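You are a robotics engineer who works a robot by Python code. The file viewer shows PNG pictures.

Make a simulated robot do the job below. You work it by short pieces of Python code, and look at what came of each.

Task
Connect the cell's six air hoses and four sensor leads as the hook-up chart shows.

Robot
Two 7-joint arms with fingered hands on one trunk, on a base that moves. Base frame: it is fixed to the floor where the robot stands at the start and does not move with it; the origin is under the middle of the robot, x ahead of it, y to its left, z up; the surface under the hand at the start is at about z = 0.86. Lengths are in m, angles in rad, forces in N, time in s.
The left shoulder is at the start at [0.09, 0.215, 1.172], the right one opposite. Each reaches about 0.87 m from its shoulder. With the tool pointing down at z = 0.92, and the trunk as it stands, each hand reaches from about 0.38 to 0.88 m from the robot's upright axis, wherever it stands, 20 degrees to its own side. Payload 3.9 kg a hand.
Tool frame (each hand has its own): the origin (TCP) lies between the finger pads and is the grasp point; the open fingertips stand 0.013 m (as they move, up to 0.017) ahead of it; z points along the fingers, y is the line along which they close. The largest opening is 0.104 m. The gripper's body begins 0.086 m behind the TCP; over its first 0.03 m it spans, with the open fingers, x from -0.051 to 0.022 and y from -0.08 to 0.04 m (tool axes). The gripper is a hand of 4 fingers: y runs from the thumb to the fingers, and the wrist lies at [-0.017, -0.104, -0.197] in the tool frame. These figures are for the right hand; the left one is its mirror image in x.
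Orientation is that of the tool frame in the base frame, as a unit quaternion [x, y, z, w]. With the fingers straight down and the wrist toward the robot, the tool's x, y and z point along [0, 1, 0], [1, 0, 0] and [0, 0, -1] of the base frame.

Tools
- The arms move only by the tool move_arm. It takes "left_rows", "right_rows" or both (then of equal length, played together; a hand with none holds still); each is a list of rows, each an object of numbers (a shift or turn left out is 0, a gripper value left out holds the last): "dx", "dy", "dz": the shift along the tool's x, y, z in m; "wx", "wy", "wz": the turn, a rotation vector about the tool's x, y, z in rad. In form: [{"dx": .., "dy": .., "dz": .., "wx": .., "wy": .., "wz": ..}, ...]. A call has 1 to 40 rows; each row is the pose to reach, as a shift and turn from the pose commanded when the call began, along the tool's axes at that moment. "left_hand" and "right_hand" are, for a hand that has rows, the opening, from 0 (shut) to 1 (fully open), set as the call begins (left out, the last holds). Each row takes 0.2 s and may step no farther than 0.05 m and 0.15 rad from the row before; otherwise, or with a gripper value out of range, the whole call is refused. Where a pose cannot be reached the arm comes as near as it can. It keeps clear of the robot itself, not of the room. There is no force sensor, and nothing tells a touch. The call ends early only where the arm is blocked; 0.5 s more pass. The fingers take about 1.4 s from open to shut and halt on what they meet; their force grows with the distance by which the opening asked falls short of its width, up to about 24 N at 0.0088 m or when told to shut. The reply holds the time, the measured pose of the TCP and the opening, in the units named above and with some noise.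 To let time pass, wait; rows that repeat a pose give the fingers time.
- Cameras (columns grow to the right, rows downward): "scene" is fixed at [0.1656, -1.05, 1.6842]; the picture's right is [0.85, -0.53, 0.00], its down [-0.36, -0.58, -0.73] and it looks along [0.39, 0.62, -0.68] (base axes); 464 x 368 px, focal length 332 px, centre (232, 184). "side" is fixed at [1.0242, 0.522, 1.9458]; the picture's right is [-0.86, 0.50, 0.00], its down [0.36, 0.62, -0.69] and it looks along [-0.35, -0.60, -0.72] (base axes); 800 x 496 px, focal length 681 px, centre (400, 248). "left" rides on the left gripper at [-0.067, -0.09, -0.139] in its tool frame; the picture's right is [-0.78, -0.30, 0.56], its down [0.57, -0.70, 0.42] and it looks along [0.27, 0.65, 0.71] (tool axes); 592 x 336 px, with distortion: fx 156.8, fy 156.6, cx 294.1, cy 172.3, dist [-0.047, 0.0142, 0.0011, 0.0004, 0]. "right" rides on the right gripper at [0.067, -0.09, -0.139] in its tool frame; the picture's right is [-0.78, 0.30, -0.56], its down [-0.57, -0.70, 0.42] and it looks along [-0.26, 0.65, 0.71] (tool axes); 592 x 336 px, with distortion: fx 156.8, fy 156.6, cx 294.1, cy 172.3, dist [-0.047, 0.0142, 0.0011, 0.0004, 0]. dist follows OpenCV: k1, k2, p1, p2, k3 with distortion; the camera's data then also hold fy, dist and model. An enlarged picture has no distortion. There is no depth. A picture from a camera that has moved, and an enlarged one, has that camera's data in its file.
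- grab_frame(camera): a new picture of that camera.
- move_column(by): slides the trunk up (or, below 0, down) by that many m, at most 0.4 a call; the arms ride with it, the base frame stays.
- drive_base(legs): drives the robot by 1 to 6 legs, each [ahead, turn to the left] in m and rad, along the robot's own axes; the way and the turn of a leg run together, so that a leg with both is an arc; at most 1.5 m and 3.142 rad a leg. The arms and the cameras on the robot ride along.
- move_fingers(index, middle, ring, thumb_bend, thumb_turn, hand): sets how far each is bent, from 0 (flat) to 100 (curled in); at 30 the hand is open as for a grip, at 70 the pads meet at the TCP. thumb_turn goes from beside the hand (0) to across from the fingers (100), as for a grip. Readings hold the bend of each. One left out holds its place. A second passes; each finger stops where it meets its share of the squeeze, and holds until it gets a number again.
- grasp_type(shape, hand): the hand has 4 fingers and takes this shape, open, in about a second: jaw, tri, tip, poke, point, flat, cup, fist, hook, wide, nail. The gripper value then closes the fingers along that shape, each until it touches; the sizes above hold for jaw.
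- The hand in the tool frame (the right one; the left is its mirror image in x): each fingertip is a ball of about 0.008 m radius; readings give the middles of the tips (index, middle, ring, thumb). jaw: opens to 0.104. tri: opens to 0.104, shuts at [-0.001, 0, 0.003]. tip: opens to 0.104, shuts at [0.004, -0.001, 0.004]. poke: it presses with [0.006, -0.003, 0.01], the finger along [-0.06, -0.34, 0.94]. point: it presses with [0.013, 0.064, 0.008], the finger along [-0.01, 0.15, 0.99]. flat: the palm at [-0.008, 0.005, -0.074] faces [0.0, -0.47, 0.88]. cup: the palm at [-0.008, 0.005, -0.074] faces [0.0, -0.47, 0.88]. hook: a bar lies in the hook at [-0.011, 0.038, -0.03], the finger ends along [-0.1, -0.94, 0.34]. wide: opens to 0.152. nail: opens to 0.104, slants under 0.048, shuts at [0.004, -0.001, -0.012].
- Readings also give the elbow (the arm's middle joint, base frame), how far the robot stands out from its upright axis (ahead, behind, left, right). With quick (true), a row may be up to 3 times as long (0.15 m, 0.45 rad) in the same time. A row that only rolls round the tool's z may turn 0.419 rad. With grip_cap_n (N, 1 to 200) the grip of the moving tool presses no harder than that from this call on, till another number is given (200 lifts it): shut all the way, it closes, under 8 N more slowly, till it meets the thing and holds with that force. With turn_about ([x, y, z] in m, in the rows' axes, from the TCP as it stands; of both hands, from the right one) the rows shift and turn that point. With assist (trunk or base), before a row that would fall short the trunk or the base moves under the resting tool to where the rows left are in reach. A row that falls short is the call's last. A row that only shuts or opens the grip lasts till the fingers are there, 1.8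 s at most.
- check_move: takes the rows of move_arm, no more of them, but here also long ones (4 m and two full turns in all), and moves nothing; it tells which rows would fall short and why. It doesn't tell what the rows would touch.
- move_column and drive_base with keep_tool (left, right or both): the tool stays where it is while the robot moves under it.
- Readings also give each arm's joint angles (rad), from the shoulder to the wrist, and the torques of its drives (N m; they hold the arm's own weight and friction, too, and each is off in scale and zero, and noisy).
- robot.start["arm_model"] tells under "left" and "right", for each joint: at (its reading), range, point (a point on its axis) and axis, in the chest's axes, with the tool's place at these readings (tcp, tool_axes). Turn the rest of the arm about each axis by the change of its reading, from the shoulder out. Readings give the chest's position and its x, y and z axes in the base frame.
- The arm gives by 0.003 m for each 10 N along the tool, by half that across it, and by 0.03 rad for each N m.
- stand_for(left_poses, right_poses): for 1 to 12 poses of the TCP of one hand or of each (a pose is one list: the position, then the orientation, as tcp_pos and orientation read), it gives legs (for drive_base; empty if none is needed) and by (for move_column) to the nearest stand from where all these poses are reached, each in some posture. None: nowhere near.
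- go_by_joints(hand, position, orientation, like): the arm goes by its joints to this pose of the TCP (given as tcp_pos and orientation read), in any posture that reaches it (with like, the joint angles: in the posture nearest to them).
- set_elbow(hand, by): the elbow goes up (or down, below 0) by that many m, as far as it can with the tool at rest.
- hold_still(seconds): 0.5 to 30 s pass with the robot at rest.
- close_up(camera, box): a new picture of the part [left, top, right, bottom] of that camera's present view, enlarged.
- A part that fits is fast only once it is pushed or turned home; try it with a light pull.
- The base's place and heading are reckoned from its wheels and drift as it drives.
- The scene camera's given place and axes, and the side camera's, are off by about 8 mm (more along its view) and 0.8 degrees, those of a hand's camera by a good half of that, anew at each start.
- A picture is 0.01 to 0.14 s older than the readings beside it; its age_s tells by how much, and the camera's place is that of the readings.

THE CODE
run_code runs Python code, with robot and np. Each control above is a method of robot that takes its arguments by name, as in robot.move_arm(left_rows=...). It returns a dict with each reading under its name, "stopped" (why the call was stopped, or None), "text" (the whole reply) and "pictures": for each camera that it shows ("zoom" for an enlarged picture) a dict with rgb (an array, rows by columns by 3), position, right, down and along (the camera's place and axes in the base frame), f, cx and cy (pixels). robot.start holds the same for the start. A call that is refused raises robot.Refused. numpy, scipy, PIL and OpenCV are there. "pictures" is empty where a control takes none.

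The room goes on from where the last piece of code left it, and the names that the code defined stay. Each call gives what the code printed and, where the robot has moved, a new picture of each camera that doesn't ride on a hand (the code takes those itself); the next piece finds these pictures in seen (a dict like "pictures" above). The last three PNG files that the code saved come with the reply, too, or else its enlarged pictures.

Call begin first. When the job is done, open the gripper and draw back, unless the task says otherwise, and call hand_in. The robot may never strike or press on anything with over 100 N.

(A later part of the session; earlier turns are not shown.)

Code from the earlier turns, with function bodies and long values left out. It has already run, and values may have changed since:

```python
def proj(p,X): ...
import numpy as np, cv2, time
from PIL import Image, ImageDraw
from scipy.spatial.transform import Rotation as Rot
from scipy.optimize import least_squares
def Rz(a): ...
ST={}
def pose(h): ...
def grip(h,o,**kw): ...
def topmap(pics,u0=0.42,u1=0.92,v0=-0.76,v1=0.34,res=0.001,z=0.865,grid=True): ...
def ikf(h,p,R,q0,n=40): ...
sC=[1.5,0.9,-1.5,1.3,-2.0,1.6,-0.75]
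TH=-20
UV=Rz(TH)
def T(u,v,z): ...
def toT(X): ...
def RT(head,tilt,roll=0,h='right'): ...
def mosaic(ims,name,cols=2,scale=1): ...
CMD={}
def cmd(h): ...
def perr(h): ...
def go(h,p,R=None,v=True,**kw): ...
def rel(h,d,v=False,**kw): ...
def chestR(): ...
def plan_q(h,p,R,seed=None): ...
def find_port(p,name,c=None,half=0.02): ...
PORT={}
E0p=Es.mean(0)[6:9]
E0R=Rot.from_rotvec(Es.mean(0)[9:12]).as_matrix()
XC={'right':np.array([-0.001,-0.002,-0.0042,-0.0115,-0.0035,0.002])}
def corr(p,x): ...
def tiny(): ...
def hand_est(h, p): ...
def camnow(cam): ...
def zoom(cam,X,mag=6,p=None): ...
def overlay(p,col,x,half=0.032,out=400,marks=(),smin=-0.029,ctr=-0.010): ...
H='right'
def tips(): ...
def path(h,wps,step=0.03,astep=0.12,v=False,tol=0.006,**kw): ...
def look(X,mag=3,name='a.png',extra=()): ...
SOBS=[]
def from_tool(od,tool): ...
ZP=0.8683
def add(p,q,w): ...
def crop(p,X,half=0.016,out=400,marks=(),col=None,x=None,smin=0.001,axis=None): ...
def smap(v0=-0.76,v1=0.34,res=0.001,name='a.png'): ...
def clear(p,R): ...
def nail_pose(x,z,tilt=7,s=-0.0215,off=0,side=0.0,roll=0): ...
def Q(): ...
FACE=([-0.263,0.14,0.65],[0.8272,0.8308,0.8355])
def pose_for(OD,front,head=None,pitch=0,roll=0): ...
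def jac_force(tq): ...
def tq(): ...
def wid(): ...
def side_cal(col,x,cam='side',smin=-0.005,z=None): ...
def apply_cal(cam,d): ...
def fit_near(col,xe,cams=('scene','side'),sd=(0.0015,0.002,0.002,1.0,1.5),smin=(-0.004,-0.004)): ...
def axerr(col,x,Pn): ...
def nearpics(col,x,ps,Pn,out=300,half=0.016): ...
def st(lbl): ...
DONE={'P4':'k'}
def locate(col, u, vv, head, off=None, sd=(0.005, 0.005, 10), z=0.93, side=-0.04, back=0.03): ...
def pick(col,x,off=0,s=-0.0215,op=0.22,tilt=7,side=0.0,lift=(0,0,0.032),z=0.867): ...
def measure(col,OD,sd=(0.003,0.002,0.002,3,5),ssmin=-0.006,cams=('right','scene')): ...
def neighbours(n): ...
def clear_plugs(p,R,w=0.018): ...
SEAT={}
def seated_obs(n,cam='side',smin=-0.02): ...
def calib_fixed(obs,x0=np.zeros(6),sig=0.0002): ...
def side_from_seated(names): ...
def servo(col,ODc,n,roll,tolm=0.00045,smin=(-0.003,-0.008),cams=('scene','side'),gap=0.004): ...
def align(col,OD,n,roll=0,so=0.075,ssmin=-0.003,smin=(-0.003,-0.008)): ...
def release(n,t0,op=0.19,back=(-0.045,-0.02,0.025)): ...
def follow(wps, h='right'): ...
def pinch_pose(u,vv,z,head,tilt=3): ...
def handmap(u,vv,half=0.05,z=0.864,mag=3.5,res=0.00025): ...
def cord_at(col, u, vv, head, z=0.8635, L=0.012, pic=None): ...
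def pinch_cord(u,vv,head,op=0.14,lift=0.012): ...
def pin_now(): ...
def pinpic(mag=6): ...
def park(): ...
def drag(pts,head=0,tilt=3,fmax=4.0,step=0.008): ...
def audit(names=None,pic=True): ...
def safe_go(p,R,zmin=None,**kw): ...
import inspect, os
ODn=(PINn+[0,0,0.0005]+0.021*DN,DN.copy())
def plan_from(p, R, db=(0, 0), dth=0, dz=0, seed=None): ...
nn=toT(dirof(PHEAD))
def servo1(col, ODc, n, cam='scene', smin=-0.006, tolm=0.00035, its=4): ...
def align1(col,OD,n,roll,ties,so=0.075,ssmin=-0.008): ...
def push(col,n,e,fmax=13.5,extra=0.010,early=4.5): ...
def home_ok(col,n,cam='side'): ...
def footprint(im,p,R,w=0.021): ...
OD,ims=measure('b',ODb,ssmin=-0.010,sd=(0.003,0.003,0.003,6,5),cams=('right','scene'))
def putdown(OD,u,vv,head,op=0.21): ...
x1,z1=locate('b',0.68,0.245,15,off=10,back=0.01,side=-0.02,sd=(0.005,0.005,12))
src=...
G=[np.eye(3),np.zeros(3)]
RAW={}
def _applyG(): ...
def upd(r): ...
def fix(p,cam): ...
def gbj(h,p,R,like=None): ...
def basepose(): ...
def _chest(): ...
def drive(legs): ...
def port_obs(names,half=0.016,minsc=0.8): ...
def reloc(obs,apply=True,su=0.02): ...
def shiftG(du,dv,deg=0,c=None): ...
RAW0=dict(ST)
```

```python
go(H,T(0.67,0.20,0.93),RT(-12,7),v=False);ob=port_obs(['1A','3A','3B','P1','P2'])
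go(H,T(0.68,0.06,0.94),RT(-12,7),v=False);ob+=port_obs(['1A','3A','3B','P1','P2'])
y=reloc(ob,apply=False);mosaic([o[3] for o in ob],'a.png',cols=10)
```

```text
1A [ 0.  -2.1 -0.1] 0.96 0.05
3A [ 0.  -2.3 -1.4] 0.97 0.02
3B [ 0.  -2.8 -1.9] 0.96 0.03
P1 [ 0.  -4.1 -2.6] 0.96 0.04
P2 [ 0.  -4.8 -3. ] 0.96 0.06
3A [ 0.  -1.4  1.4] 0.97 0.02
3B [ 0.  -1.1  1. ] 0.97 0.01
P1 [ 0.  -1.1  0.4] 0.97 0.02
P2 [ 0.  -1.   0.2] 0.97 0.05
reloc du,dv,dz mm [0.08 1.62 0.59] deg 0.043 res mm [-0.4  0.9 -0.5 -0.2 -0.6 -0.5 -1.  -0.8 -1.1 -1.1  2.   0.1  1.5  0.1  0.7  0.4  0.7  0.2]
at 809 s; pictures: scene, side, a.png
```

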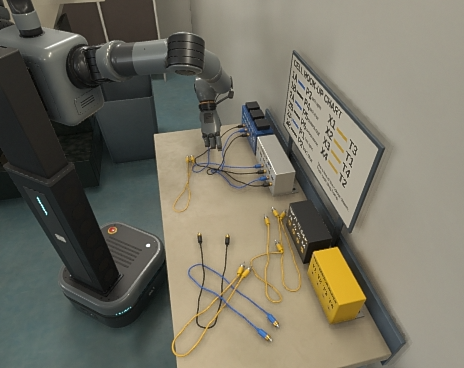

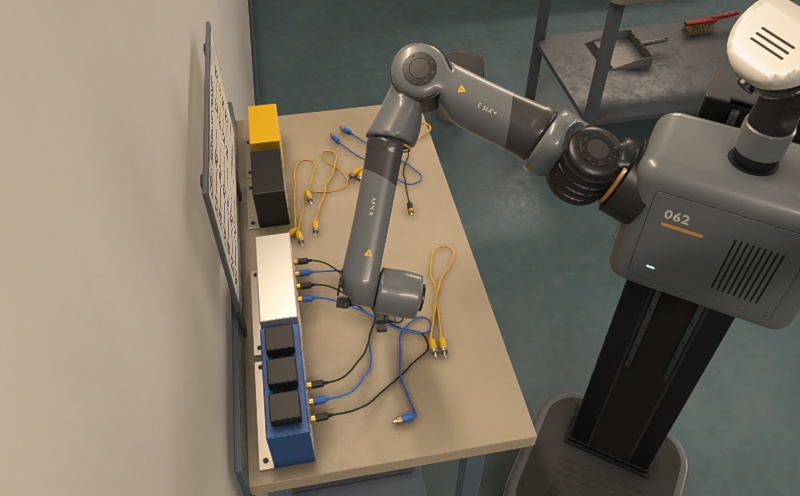

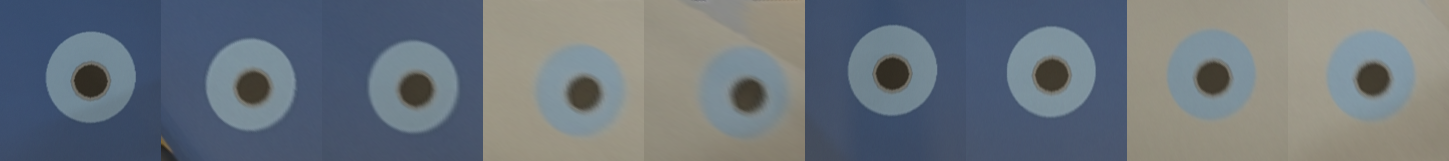

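```python
y=reloc(ob)
x1,z1=locate('b',0.6803,0.2403,10.4,off=10,back=0.01,side=-0.02,sd=(0.003,0.003,5))
OD=pick('b',x1,off=10,tilt=9,s=-0.021,op=0.21)
print(OD,Q())
if OD is not None:
    OD0=OD
    path(H,[pose_for(OD0,[0.70,0.255,0.92],3),pose_for(OD0,[0.72,0.263,0.91],0,roll=-22)],step=0.012,astep=0.08)
    OD,ims=measure('b',OD,ssmin=-0.008,sd=(0.003,0.003,0.003,6,5));mosaic(ims,'a.png',cols=3);print(Q())
    for r in (-22,-25):print(clear(*pose_for(OD,PORT['1A'],roll=r)),clear_plugs(*pose_for(OD,PORT['1A'],roll=r)),plan_q(H,*pose_for(OD,PORT['1A']+[0.008,0,0],roll=r))[:3])
```

```text
reloc du,dv,dz mm [0.08 1.62 0.59] deg 0.043 res mm [-0.4  0.9 -0.5 -0.2 -0.6 -0.5 -1.  -0.8 -1.1 -1.1  2.   0.1  1.5  0.1  0.7  0.4  0.7  0.2]
located [ 0.6807  0.241   0.8683 10.8478  0.    ] 0.93 [ 1.41  1.44 -1.91  1.97 -1.8   1.58  0.1 ]
pick: Fz -4.5 ez 0.0012 widths 0.0127 0.0097 0.0072
(array([ 0.0246, -0.0065, -0.0096]), array([ 0.9574, -0.2601,  0.1251])) [ 1.34  1.34 -1.89  1.83 -1.76  1.54  0.04]
held [ 0.7192  0.2612  0.906  -0.4367 -3.9783] 0.81 (array([ 0.0236, -0.008 , -0.0076]), array([ 0.9416, -0.2749,  0.1945])) 0.0068
[ 1.35  0.95 -1.97  1.18 -1.42  1.89  0.06]
(0.0085, 6) (0.0016, 20, '1B') (array([ 1.273 ,  0.7927, -1.9929,  0.6369, -1.5436,  1.8604, -0.2924]), np.float64(3.2269659437162324e-12), np.float64(0.14669215295455262))
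(0.0083, 6) (0.003, 20, '1B') (array([ 1.2558,  0.7376, -2.0048,  0.557 , -1.5631,  1.8987, -0.3266]), np.float64(1.1470760868949554e-11), np.float64(0.1083993377389374))
at 820 s; pictures: scene, side, a.png
```

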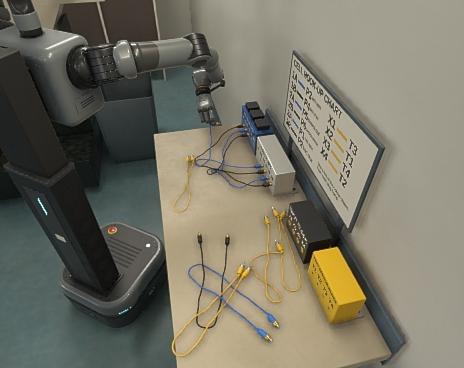

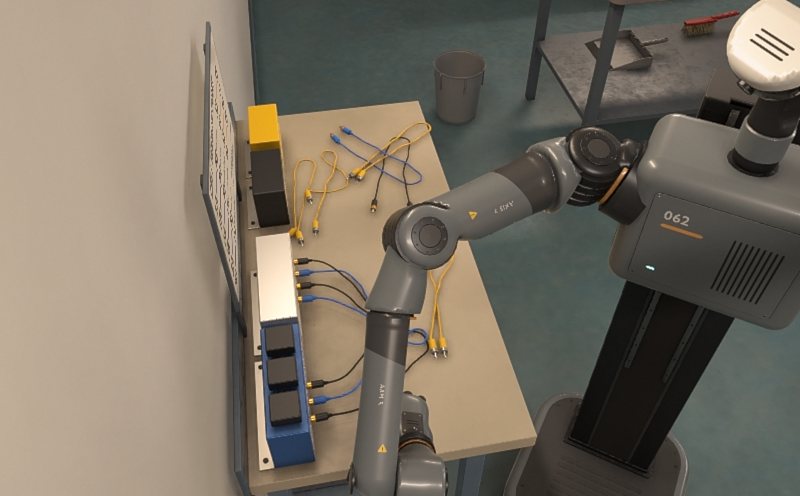

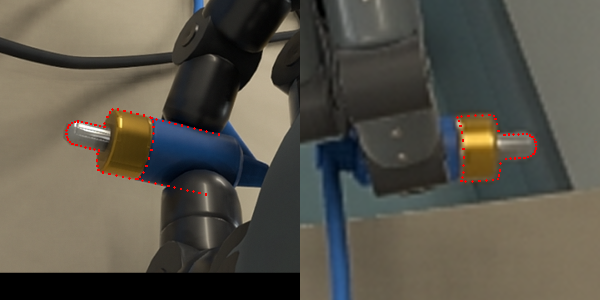

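```python
ODc,e=align1('b',OD,'1A',-24,['1A','3A','3B'],so=0.09,ssmin=-0.006)
```

```text
clear (0.0083, 6) (0.0025, 20, '1B')
ports ['3B', '1A'] shift [-0.0009 -0.0007 -0.0002] [0.0006 0.0002 0.0039] res 0.02
standoff [ 0.7366  0.2591  0.8997  0.8869 -0.5558] 0.77 (array([ 0.0235, -0.0073, -0.0063]), array([ 0.9384, -0.2802,  0.2022])) 0.0068 [ 1.34  0.91 -2.    1.11 -1.47  1.88  0.07]
near1 0.75 [-0.36  0.35  0.54] [-4.36  0.36  0.54]
near1 0.73 [0.27 0.11 0.17] [-4.09  0.18  0.27]
at 825 s; pictures: scene, side, a.png
```

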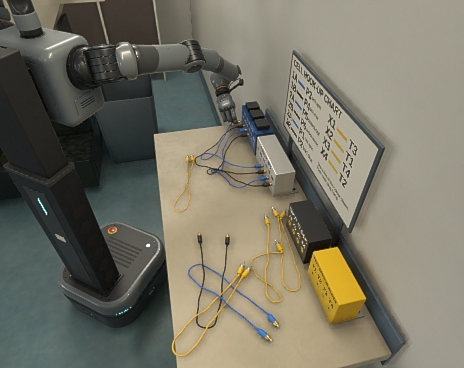

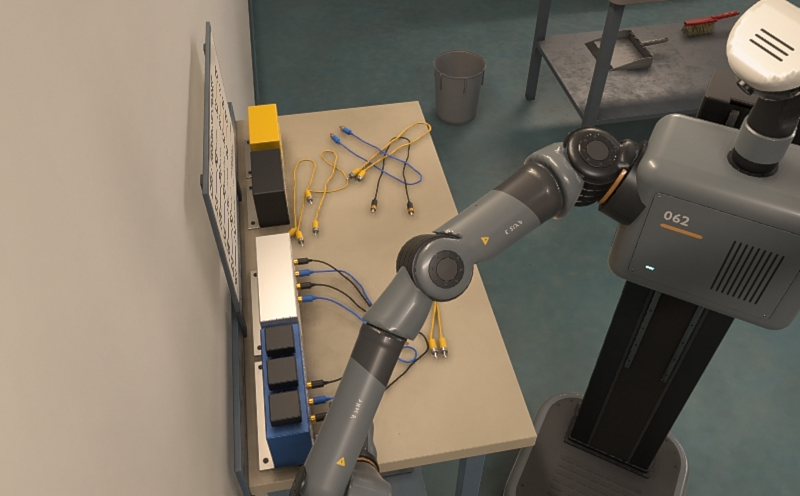

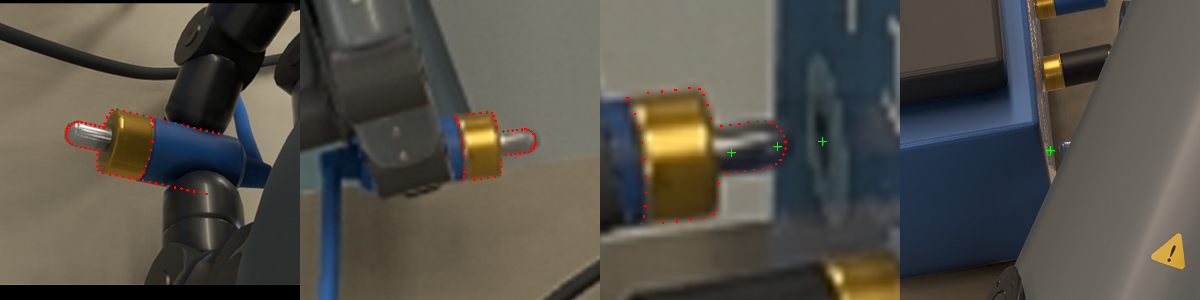

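```python
Pn=PORT['1A'];x=from_tool(ODc,cmd(H));mk=[UV@(Pn-s*nn) for s in (0,0.005,0.01)]
zs=zoom('side',UV@Pn);zh=zoom(H,UV@Pn,5)
mosaic([crop(zs,UV@(Pn-0.004*nn),0.010,450,marks=mk,col='b',x=x),crop(zh,UV@(Pn-0.008*nn),0.025,450,marks=mk,col='b',x=x)],'a.png')
```

```text
at 825 s; pictures: a.png
```

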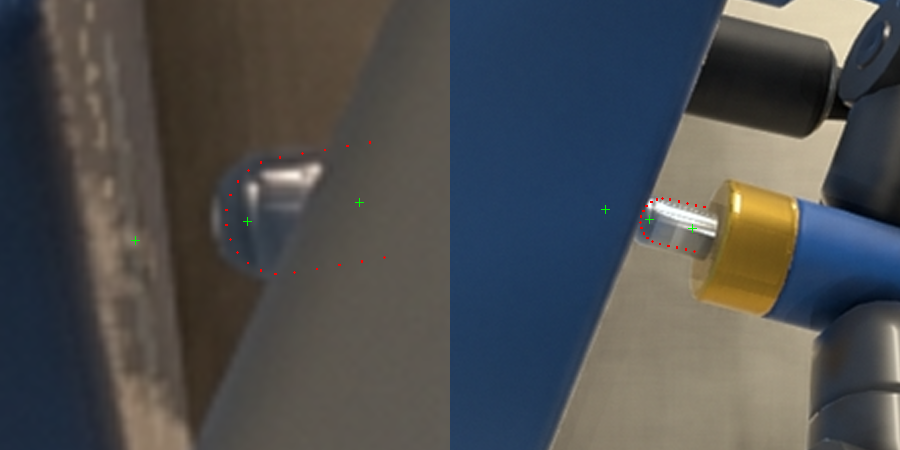

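```python
t0=push('b','1A',e)
if t0 is not None: print(home_ok('b','1A','scene'))
```

```text
push -2:0.1 -0:1.2 2:2.0 4:3.1 6:4.5 8:5.9 10:7.9 12:9.4 14:7.2 16:9.7 18:12.4 19:12.7 F [12.7  2.3 -1.9] [-0.0071 -0.0011 -0.0017] 0.0065
collar vs port [-0.21  3.03  4.5 ] 0.45
True
at 832 s; pictures: scene, side, b.png
```

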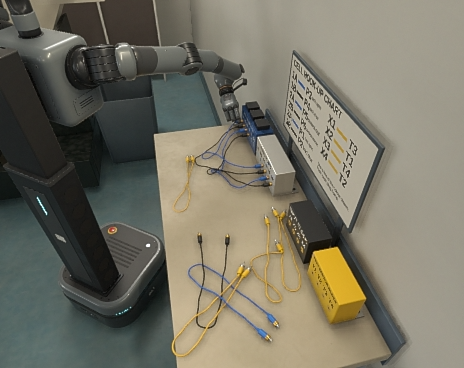

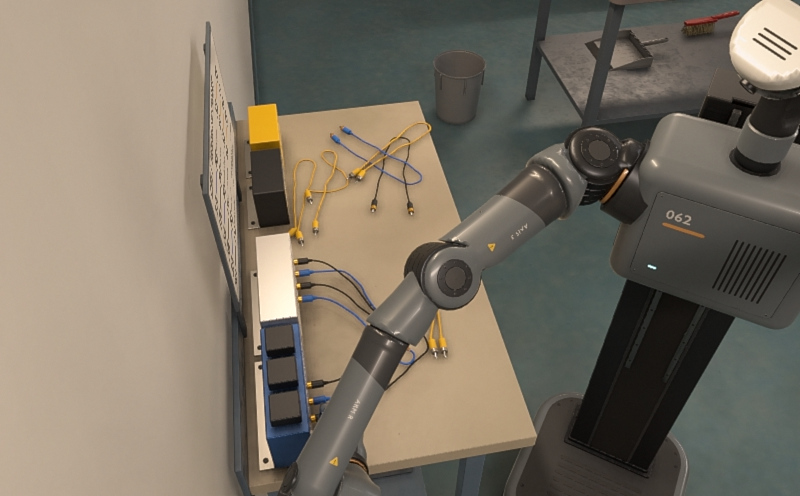

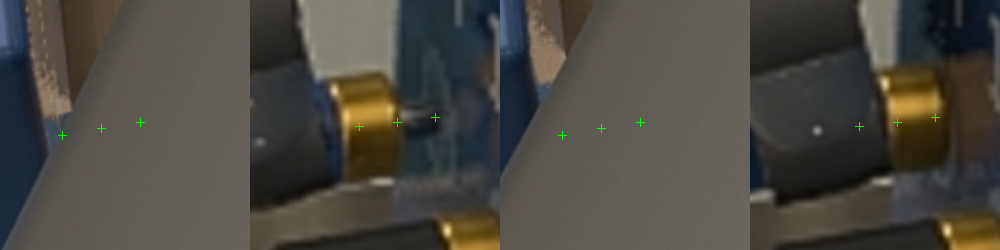

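```python
release('1A',t0,back=(-0.045,0.0,0.02));DONE['1A']='b'
path(H,[(T(0.70,0.24,1.0),RT(0,8,0)),(T(0.64,0.05,1.03),RT(-20,8,0))],step=0.025)
audit()
```

```text
pull [2.8, 1.5, -1.0, -3.4]
P4 [-0.04  0.04 -0.04] 0.77
1B [-0.18 -0.6   0.34] 0.77
P5 [-0.17 -0.38  0.34] 0.8
2A [ 0.15 -0.35  0.22] 0.81
P6 [-0.11  0.01 -0.02] 0.81
2B [ 0.16 -0.04  0.03] 0.79
P3 [-0.16 -0.   -0.01] 0.81
1A [ 0.08  0.08 -0.04] 0.83
at 842 s; pictures: scene, side, c.png, a.png
```

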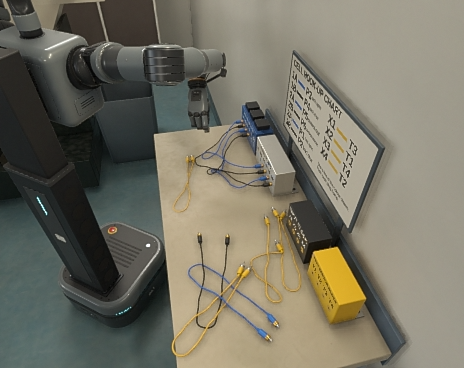

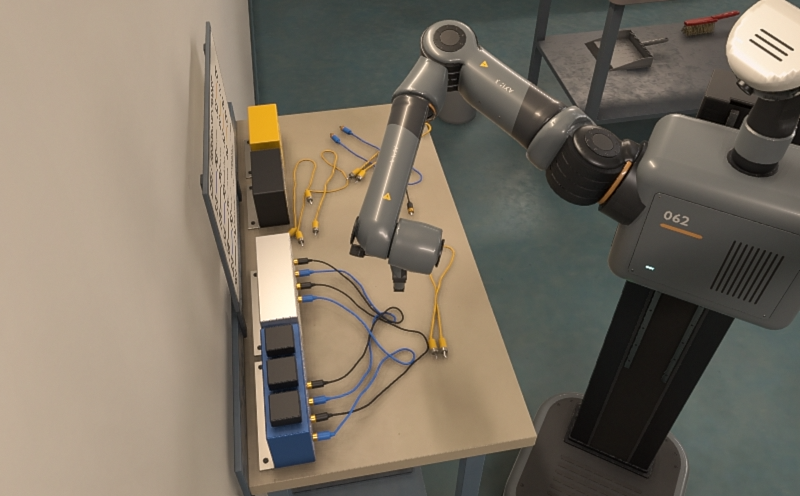

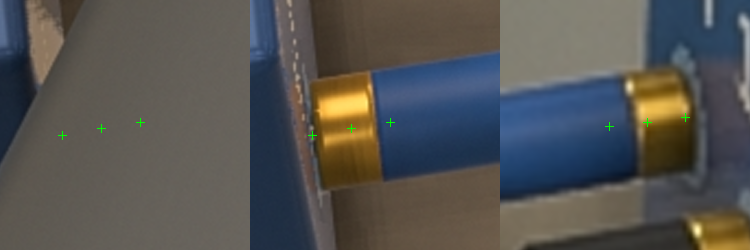

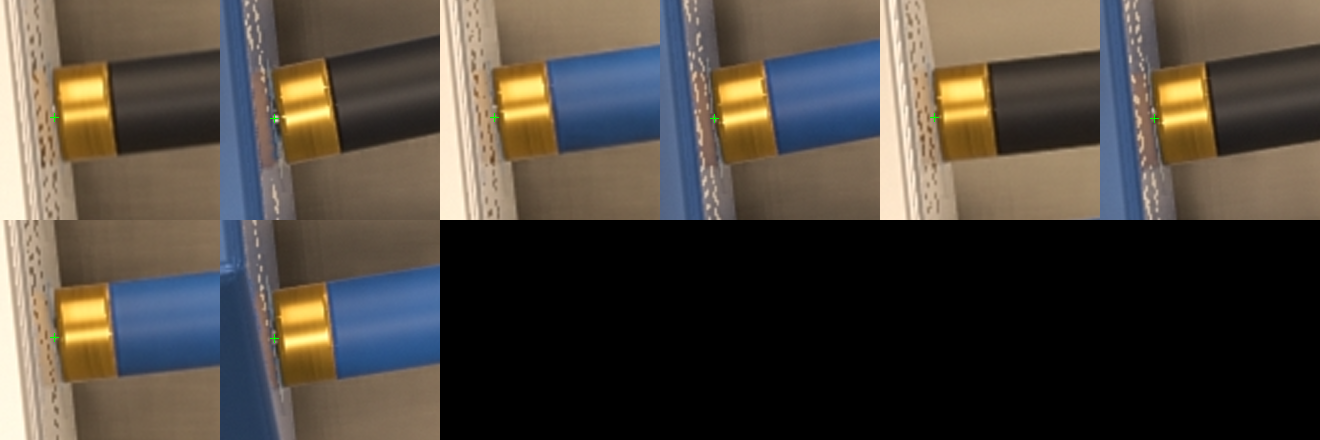

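```python
def plan_at(p,R,b,dz=0,seed=None,n=60):
    # b: base u,v,heading in the table frame
    b0=basepose();Rr=Rz(b[2]-b0[2]);C=Rr@chestR();c=T(b[0],b[1],dz)+Rr@(np.array(ST['chest position'])-T(b0[0],b0[1],0))
    return ikf(H,C.T@(p-c),C.T@R,sC if seed is None else seed,n=n)
def marg(p,R,b,dz=0):
    q,e,m,_=plan_at(p,R,b,dz);return round(m,2) if e<0.001 else -round(e,3)
tests={'3A':pose_for(ODn,PORT['3A']+[0.008,0,0],roll=25),'P1':pose_for(ODn,PORT['P1']+[0.008,0,0],roll=-24),'P1so':pose_for(ODn,PORT['P1']-[0.09,0,0],roll=-24),'P2so':pose_for(ODn,PORT['P2']-[0.09,0,0],roll=-24),
 'B3a':nail_pose([0.70,-0.60,ZP,-60,0],0.867,off=10,tilt=9),'B3b':nail_pose([0.67,-0.63,ZP,-60,0],0.867,off=10,tilt=9),'K2a':nail_pose([0.64,-0.30,ZP,75,0],0.867,off=10,tilt=9),'K2b':nail_pose([0.553,-0.285,ZP,90,0],0.867,off=10,tilt=9),
 'loopB':pinch_pose(0.51,-0.40,0.867,-60),'loopY':pinch_pose(0.47,-0.55,0.867,-120)}
print(list(tests))
for b in ((0.127,0.15,30),(0.127,0.15,20),(0.127,0.15,10),(0.12,0.05,30),(0.12,0.05,20),(0.12,0.0,30),(0.12,-0.05,35)):
    for dz in (0,0.04): print(b,dz,[float(marg(*tests[k],b,dz)) for k in tests])
```

```text
['3A', 'P1', 'P1so', 'P2so', 'B3a', 'B3b', 'K2a', 'K2b', 'loopB', 'loopY']
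(0.127, 0.15, 30) 0 [0.65, 0.23, 0.22, 0.23, -0.17, -0.169, 0.51, 0.49, 0.56, -0.069]
(0.127, 0.15, 30) 0.04 [0.7, 0.26, 0.25, 0.27, -0.194, -0.201, 0.65, 0.63, 0.68, -0.153]
(0.127, 0.15, 20) 0 [0.61, 0.2, 0.21, 0.22, -0.13, -0.138, 0.57, 0.49, 0.66, -0.072]
(0.127, 0.15, 20) 0.04 [0.66, 0.13, 0.23, 0.25, -0.164, -0.172, 0.42, 0.62, 0.78, -0.086]
(0.127, 0.15, 10) 0 [0.58, -0.023, 0.18, 0.21, -0.121, -0.125, 0.01, 0.5, 0.66, -0.027]
(0.127, 0.15, 10) 0.04 [0.45, -0.039, 0.2, 0.23, -0.156, -0.183, 0.82, 0.64, 0.71, -0.063]
(0.12, 0.05, 30) 0 [0.6, 0.13, 0.16, 0.19, 0.13, 0.21, 0.04, 0.03, 0.55, 0.68]
(0.12, 0.05, 30) 0.04 [0.64, -0.008, 0.18, 0.21, -0.019, -0.019, -0.135, -0.101, 0.67, 0.68]
(0.12, 0.05, 20) 0 [0.52, -0.031, 0.12, 0.15, -0.02, 0.1, 0.02, 0.04, 0.7, 0.61]
(0.12, 0.05, 20) 0.04 [0.35, -0.058, 0.13, 0.17, -0.044, -0.12, 0.06, -0.126, 0.78, 0.62]
(0.12, 0.0, 30) 0 [0.57, -0.024, 0.11, 0.15, 0.61, 0.66, 0.06, -0.01, 0.57, 0.68]
(0.12, 0.0, 30) 0.04 [0.55, -0.035, 0.12, 0.16, 0.42, 0.49, -0.088, -0.104, 0.7, 0.81]
(0.12, -0.05, 35) 0 [0.56, -0.023, 0.08, 0.12, 0.74, 0.82, -0.036, -0.039, 0.54, 0.6]
(0.12, -0.05, 35) 0.04 [0.46, -0.042, 0.08, 0.13, 0.72, 0.78, -0.083, -0.195, 0.68, 0.72]
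at 842 s; pictures: none, as the robot has not moved
```

```python
go(H,T(0.62,0.20,1.03),RT(5,8),v=False)
drive([(0,-22)])
go(H,T(0.68,0.06,0.94),RT(-12,7),v=False);ob=port_obs(['3A','3B','P1','P2'])
go(H,T(0.68,-0.03,0.95),RT(5,7),v=False);ob+=port_obs(['3A','3B','P1','P2'])
y=reloc(ob)
go(H,T(0.70,0.1,1.05),RT(0,7),v=False)
smap(-0.74,-0.1,0.0006)
```

```text
base [ 0.1325  0.1499 30.6997] (array([-0.0043, -0.0004, -0.0033]), array([ 0.0018, -0.0015,  0.0023]))
3A [0.  2.5 2. ] 0.97 0.02
3B [0.  2.9 2. ] 0.97 0.02
P1 [0.  3.2 2.2] 0.97 0.03
P2 [0.  3.7 2.2] 0.97 0.06
P1 [ 0.   2.4 -0.2] 0.97 0.02
P2 [ 0.   2.5 -0.1] 0.97 0.04
reloc du,dv,dz mm [-0.62 -2.31  0.05] deg 0.246 res mm [-0.  -0.2  0.2 -0.   0.3  0.6  0.6  0.6 -0.7 -0.7 -0.3 -0.5]
at 851 s; pictures: scene, side, a.png
```

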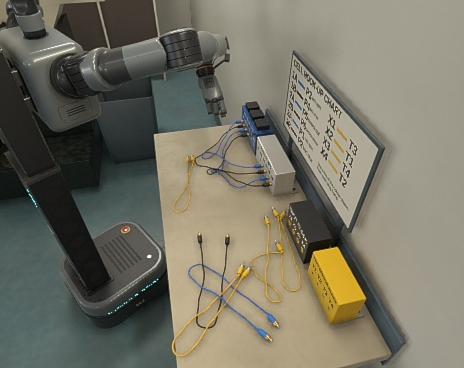

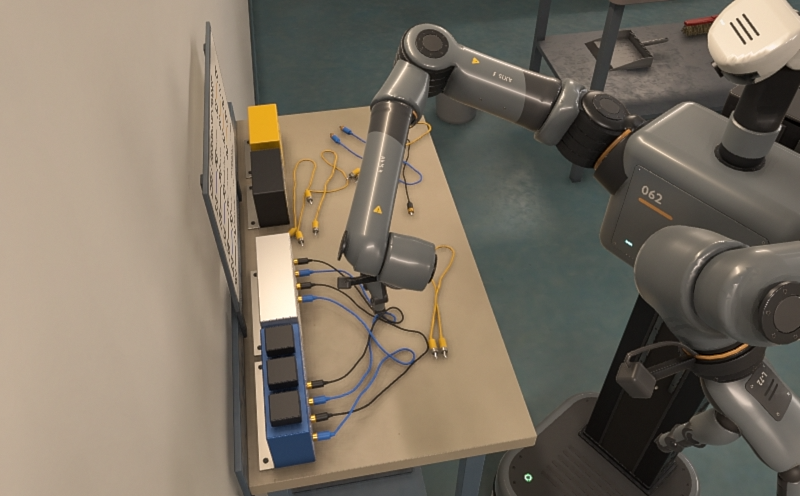

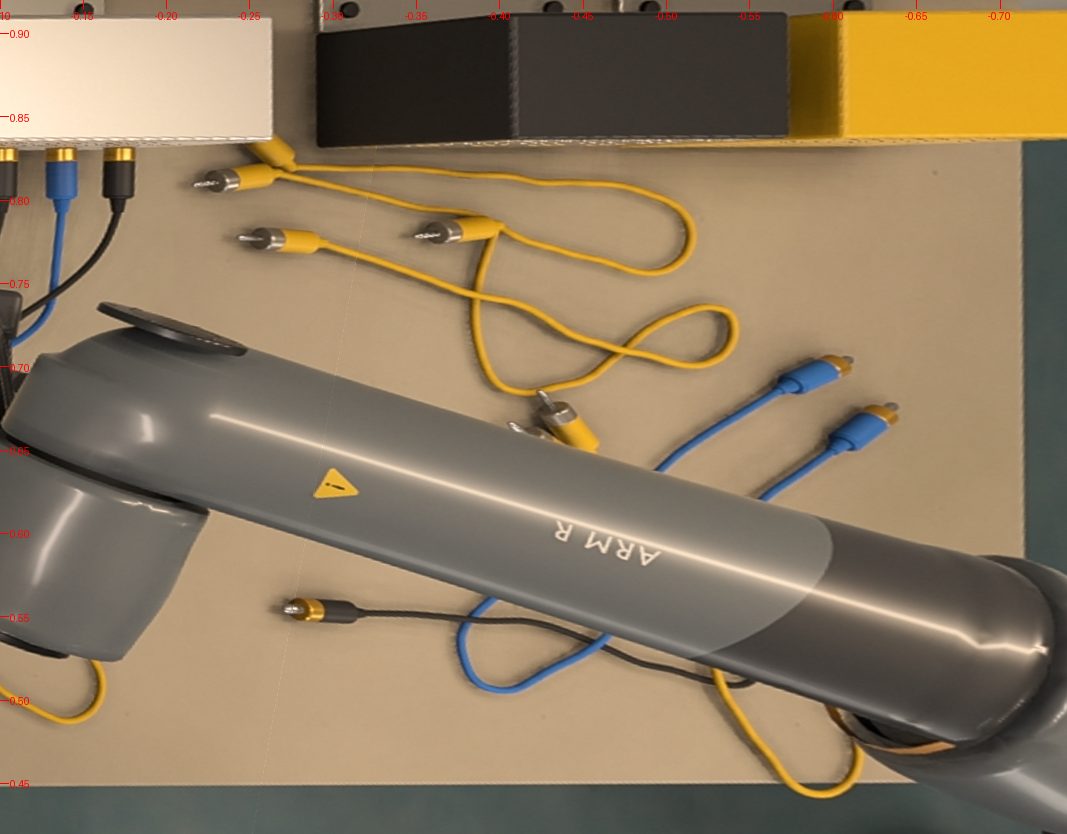

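```python
print(perr(H))
gbj(H,T(0.68,0.04,0.96),RT(-5,7))
ob=port_obs(['3A','3B','P1','P2'])
go(H,T(0.70,-0.04,0.94),RT(8,7),v=False);ob+=port_obs(['3A','3B','P1','P2'])
y=reloc(ob)
path(H,[(T(0.66,-0.2,1.02),RT(-20,7)),(T(0.56,-0.36,1.02),RT(-60,7))],step=0.03)
z=zoom(H,T(0.57,-0.49,0.863),3);mosaic([z],'a.png',scale=2)
```

```text
(array([-0.0033,  0.0018, -0.0023]), array([ 0.002 , -0.0034,  0.0019]))
right gbj [0.6795 0.0396 0.9598] (array([-0.0005, -0.0004, -0.0002]), array([-0.0012, -0.003 ,  0.0049])) [1.569, 1.433, -1.948, 1.873, -1.712, 1.616, -0.185]
3A [ 0.   0.7 -2.7] 0.96 0.03
3B [ 0.   0.3 -2.3] 0.96 0.02
P1 [ 0.  -0.4 -1.5] 0.96 0.03
P2 [ 0.  -0.3 -1.2] 0.97 0.05
P1 [ 0.  -0.1  0.6] 0.96 0.02
P2 [0. 0. 1.] 0.97 0.05
reloc du,dv,dz mm [ 0.67 -0.5  -0.34] deg -0.332 res mm [ 0.1 -0.4  0.1 -0.4 -0.3 -0.1 -0.2 -0.3 -0.1  1.3 -0.   1.1]
at 858 s; pictures: scene, side, a.png
```

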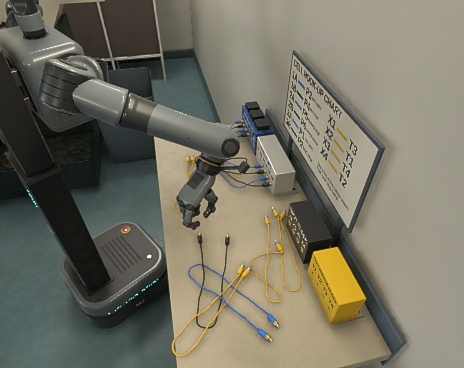

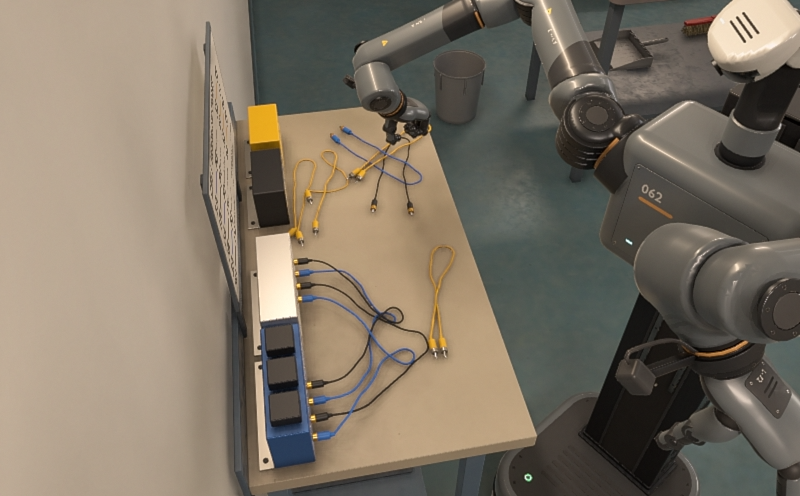

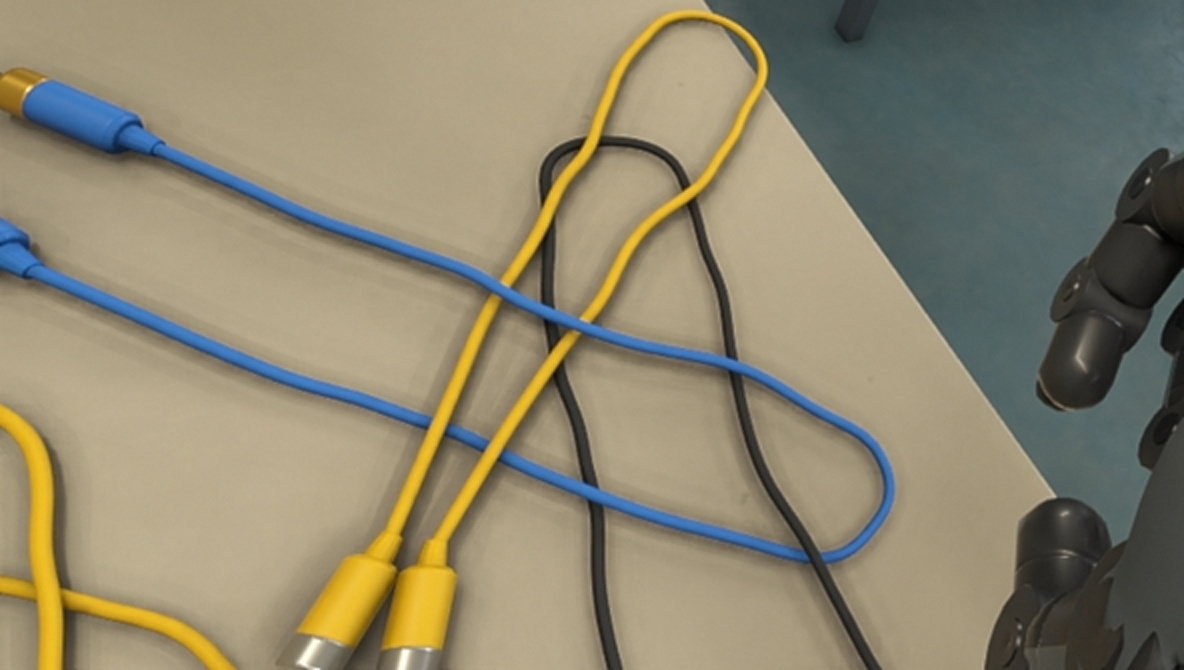

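```python
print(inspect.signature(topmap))
im=topmap([z],u0=0.44,u1=0.72,v0=-0.65,v1=-0.33,res=0.0004,z=0.8635)
print(type(im))
(im if isinstance(im,Image.Image) else Image.fromarray(im)).save('a.png')
for hd in (15,30,55): print(hd,plan_q(H,*pinch_pose(0.522,-0.378,0.867,hd))[:3])
```

```text
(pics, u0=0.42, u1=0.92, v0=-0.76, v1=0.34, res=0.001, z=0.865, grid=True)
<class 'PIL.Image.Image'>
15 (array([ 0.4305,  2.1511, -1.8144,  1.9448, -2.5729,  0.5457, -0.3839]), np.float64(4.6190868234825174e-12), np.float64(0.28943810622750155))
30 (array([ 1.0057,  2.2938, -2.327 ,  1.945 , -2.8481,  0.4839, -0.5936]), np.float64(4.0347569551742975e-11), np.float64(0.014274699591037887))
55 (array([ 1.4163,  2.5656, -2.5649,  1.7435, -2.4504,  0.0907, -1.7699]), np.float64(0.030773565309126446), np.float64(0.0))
at 858 s; pictures: a.png
```

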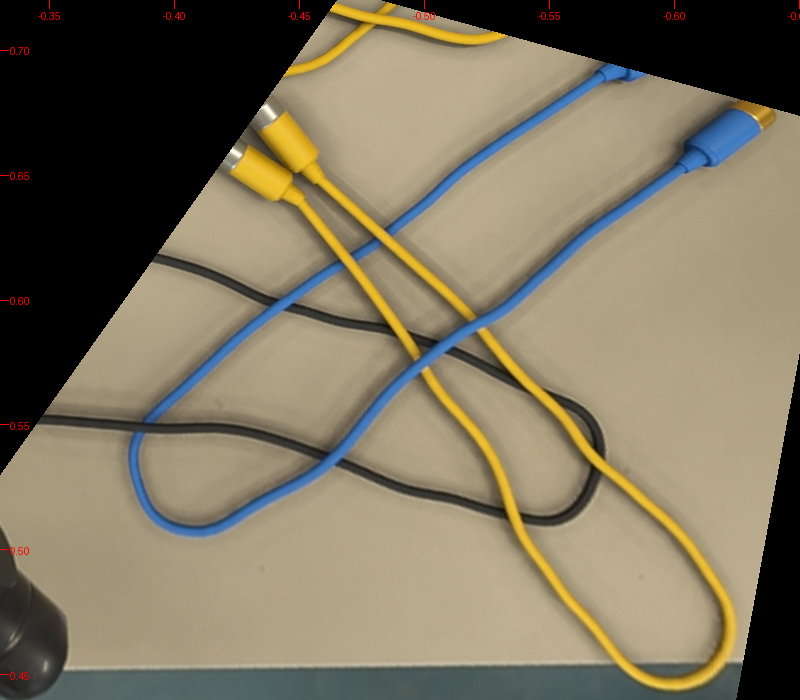

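```python
for dz in (0,-0.05,-0.1):
  for pt in ((0.607,-0.54),(0.622,-0.556),(0.637,-0.58)):
    print(dz,pt,[(hd,tl,float(marg(*pinch_pose(pt[0],pt[1],0.867,hd,tl),basepose(),dz))) for hd in (-35,-50) for tl in (3,10)])
```

```text
0 (0.607, -0.54) [(-35, 3, 0.8), (-35, 10, 0.79), (-50, 3, 0.58), (-50, 10, 0.75)]
0 (0.622, -0.556) [(-35, 3, 0.61), (-35, 10, 0.77), (-50, 3, 0.27), (-50, 10, 0.55)]
0 (0.637, -0.58) [(-35, 3, 0.21), (-35, 10, 0.52), (-50, 3, -0.075), (-50, 10, -0.001)]
-0.05 (0.607, -0.54) [(-35, 3, 0.69), (-35, 10, 0.64), (-50, 3, 0.73), (-50, 10, 0.72)]
-0.05 (0.622, -0.556) [(-35, 3, 0.76), (-35, 10, 0.71), (-50, 3, 0.51), (-50, 10, 0.72)]
-0.05 (0.637, -0.58) [(-35, 3, 0.48), (-35, 10, 0.69), (-50, 3, -0.006), (-50, 10, 0.41)]
-0.1 (0.607, -0.54) [(-35, 3, 0.56), (-35, 10, 0.51), (-50, 3, 0.66), (-50, 10, 0.59)]
-0.1 (0.622, -0.556) [(-35, 3, 0.64), (-35, 10, 0.57), (-50, 3, 0.64), (-50, 10, 0.67)]
-0.1 (0.637, -0.58) [(-35, 3, 0.62), (-35, 10, 0.67), (-50, 3, 0.23), (-50, 10, 0.56)]
at 858 s; pictures: none, as the robot has not moved
```

```python
print([(hd,float(marg(*pinch_pose(0.53,0.22,0.867,hd),basepose()))) for hd in (0,20,40)])
c,sc,p=cord_at('b',0.6215,-0.556,-50,pic=z);print(c,sc)
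def pinch_cord(u,vv,head,op=0.14,lift=0.012,tilt=3):
    if ST['right_shape']!='nail': upd(robot.grasp_type(shape='nail',hand=H))
    grip(H,op);safe_go(*pinch_pose(u,vv,0.89,head,tilt));go(H,*pinch_pose(u,vv,0.876,head,tilt),step=0.006,v=False);t0=tq()
    go(H,*pinch_pose(u,vv,0.8665,head,tilt),step=0.003,v=False,tol=0.009);print('Fz',jac_force(tq()-t0)[2],perr(H)[0])
    grip(H,0.0,grip_cap_n=24);print('width',wid(),tips().ravel())
    if lift: rel(H,[0,0,lift],step=0.004);print('width',wid(),tips().ravel())
grip(H,0.14)
go(H,*pinch_pose(0.60,-0.535,0.93,-42,8))
c,sc,p=cord_at('b',c[0],c[1],-50);print(c,sc)
pinch_cord(c[0],c[1],-42,op=0.13,tilt=7,lift=0.03)
mosaic([pinpic(3)],'a.png')
```

```text
[(0, 0.46), (20, 0.47), (40, 0.49)]
[ 0.62   -0.5573  0.8635] 0.9364520241232479
right at [ 0.5962 -0.5348  0.9179] err [-0.0012 -0.0009  0.0011] [ 0.0001 -0.0006 -0.0056] q [ 1.03  1.93 -2.45  1.02 -1.07  0.85 -1.12]
[ 0.62   -0.5572  0.8635] 0.9831239230492537
Fz -3.2057752657609724 [-0.0005 -0.0001  0.0015]
width 0.0035 [ 0.0086  0.0067 -0.0117  0.0017 -0.0111 -0.0131]
width 0.0002 [ 0.007   0.0002 -0.0132  0.0011 -0.006  -0.0142]
at 869 s; pictures: scene, side, a.png
```

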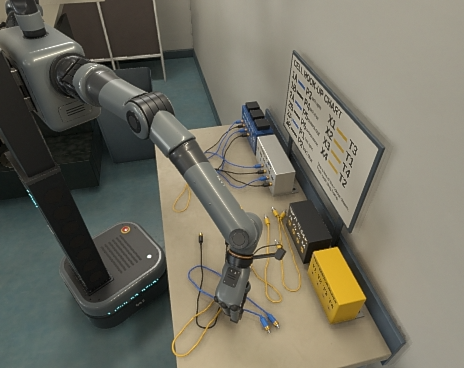

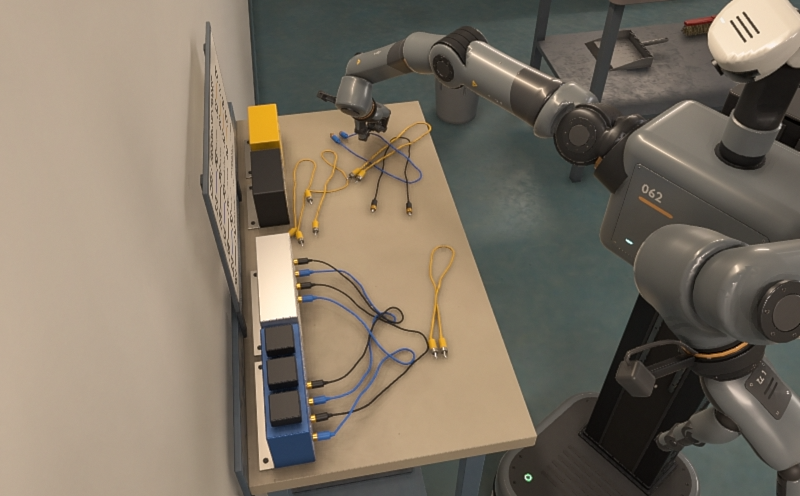

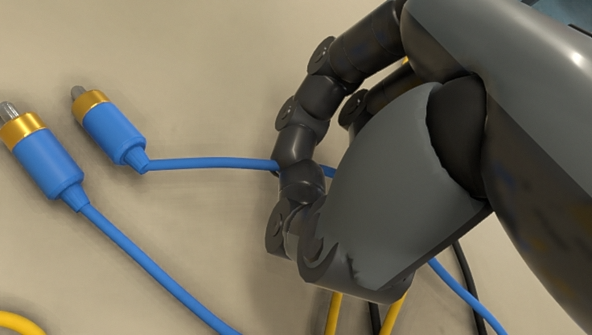

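```python
drag([(0.615,-0.545,0.94),(0.60,-0.50,0.965),(0.59,-0.40,0.97)],head=-42,tilt=7)
im1=pinpic(2)
drag([(0.60,-0.30,0.965),(0.61,-0.20,0.955)],head=-25,tilt=5)
mosaic([im1,pinpic(2),look(T(0.58,-0.42,0.87),2.5)[0] if False else zoom('scene',T(0.58,-0.42,0.87),2.5)],'a.png',cols=3)
```

```text
(0.615, -0.545, 0.94) dF [ 0.5  0.6 -0.6] err [ 0.2 -0.2  0.9] [ 0.63  1.89 -2.07  0.93 -0.97  0.9  -1.21]
(0.6, -0.5, 0.965) dF [0.4 1.2 0.3] err [1.2 0.9 0.4] [ 0.69  2.09 -1.93  1.22 -1.26  0.97 -1.01]
(0.59, -0.4, 0.97) dF [-0.1  2.1  1.7] err [ 0.3 -1.1 -0.8] [ 0.67  2.23 -1.72  1.6  -1.49  1.1  -0.7 ]
(0.6, -0.3, 0.965) dF [-0.1  1.3  0.7] err [-0.3  0.   0.6] [ 0.71  2.26 -1.59  1.92 -1.72  1.17 -0.6 ]
(0.61, -0.2, 0.955) dF [-0.2  1.6  2.3] err [ 1.2 -0.6 -0.6] [ 0.74  2.1  -1.44  2.02 -1.74  1.37 -0.35]
at 882 s; pictures: scene, side, a.png
```

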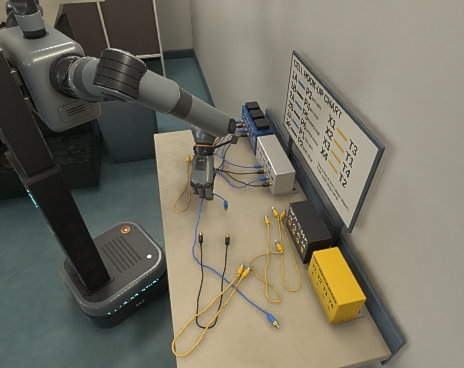

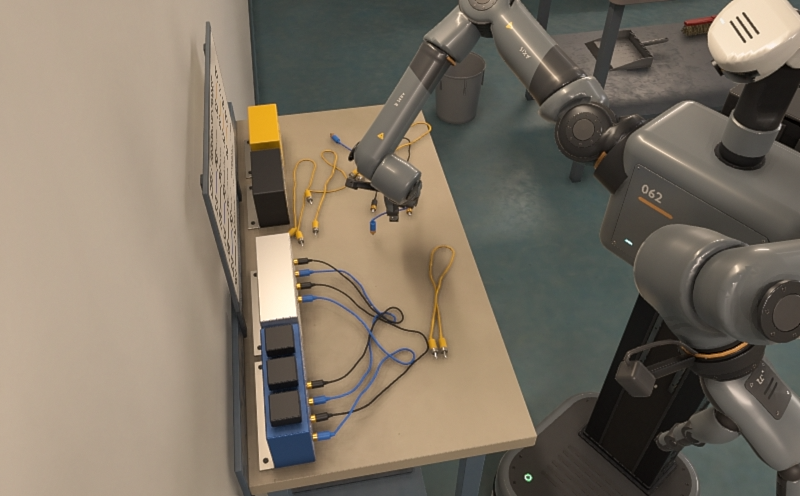

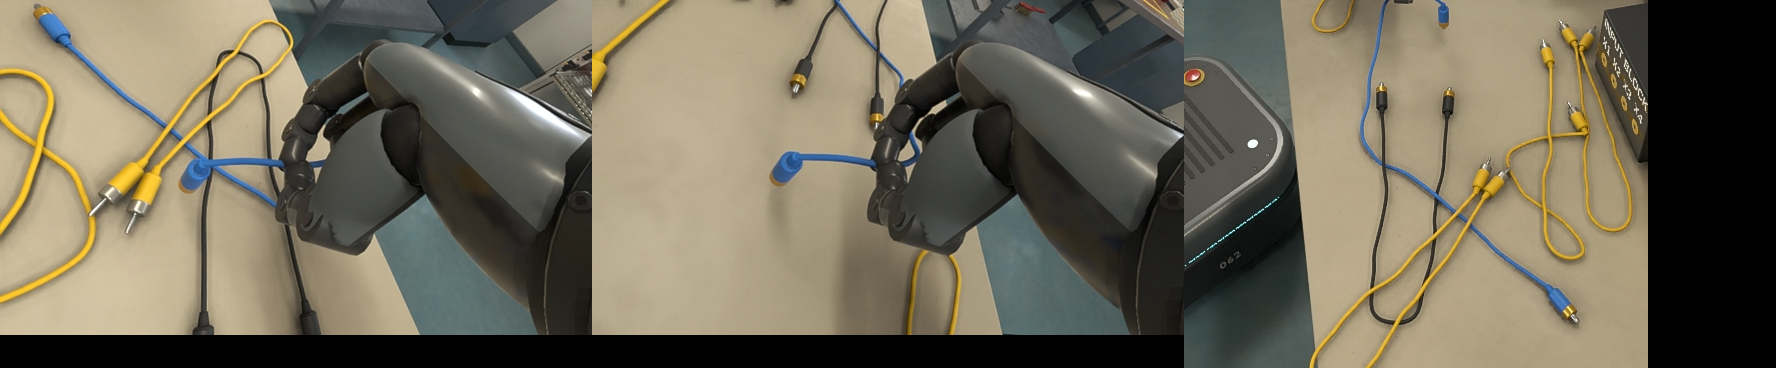

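```python
drag([(0.58,-0.12,0.95),(0.55,-0.04,0.95)],head=-10,tilt=5)
im1=zoom('scene',T(0.58,-0.38,0.87),2.5)
drag([(0.535,0.03,0.95),(0.53,0.10,0.95)],head=5,tilt=5)
mosaic([im1,zoom('scene',T(0.58,-0.30,0.87),2.5)],'a.png',cols=3)
```

```text
(0.58, -0.12, 0.95) dF [-0.8  0.7  0. ] err [0.  1.1 1.1] [ 0.74  2.02 -1.36  2.26 -1.89  1.47 -0.24]
(0.55, -0.04, 0.95) dF [-0.7  1.5  2.3] err [0.4 1.1 0.3] [ 0.9   1.77 -1.42  2.32 -1.86  1.67  0.02]
(0.535, 0.03, 0.95) dF [-0.4  0.4  0.9] err [ 0.7 -0.7 -0.3] [ 0.95  1.51 -1.39  2.36 -1.95  1.82  0.04]
(0.53, 0.1, 0.95) dF [0.  2.  2.6] err [1.5 0.7 1.1] [ 1.11  1.22 -1.48  2.2  -1.85  1.88  0.17]
at 893 s; pictures: scene, side, a.png
```

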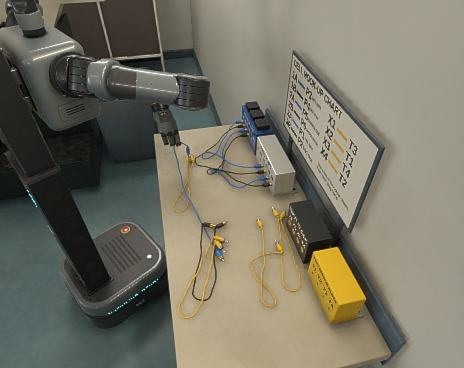

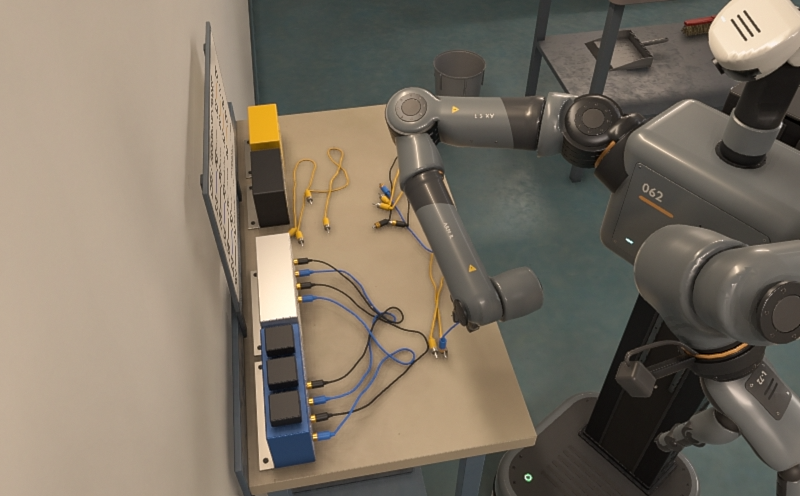

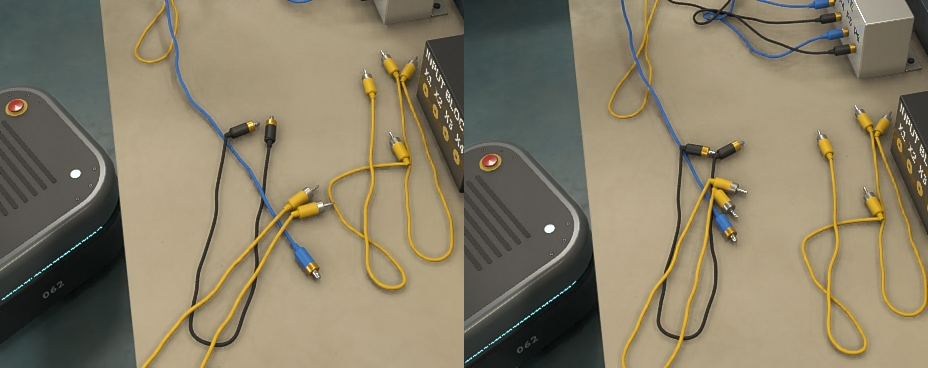

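```python
drag([(0.58,0.09,1.02),(0.64,0.08,1.07)],head=5,tilt=5)
im1=zoom('scene',T(0.58,-0.28,0.87),3.5)
drag([(0.66,0.11,1.08),(0.66,0.16,1.08)],head=5,tilt=5)
mosaic([im1,zoom('scene',T(0.58,-0.25,0.87),3.5)],'a.png',cols=3)
```

```text
(0.58, 0.09, 1.02) dF [0.9 0.2 0.8] err [ 1.2 -1.5  0.3] [ 1.31  1.42 -1.48  2.2  -1.72  1.9  -0.03]
(0.64, 0.08, 1.07) dF [1.  0.2 0.9] err [ 1.5 -1.5  0.3] [ 1.39  1.52 -1.42  2.08 -1.7   1.96 -0.28]
(0.66, 0.11, 1.08) dF [0.3 1.  1.2] err [ 0.  -0.3 -1. ] [ 1.49  1.42 -1.49  1.96 -1.67  1.96 -0.29]
(0.66, 0.16, 1.08) dF [0.1 0.5 0.2] err [-0.4 -0.6 -0.7] [ 1.7   1.23 -1.72  1.83 -1.55  1.89 -0.23]
at 903 s; pictures: scene, side, a.png
```

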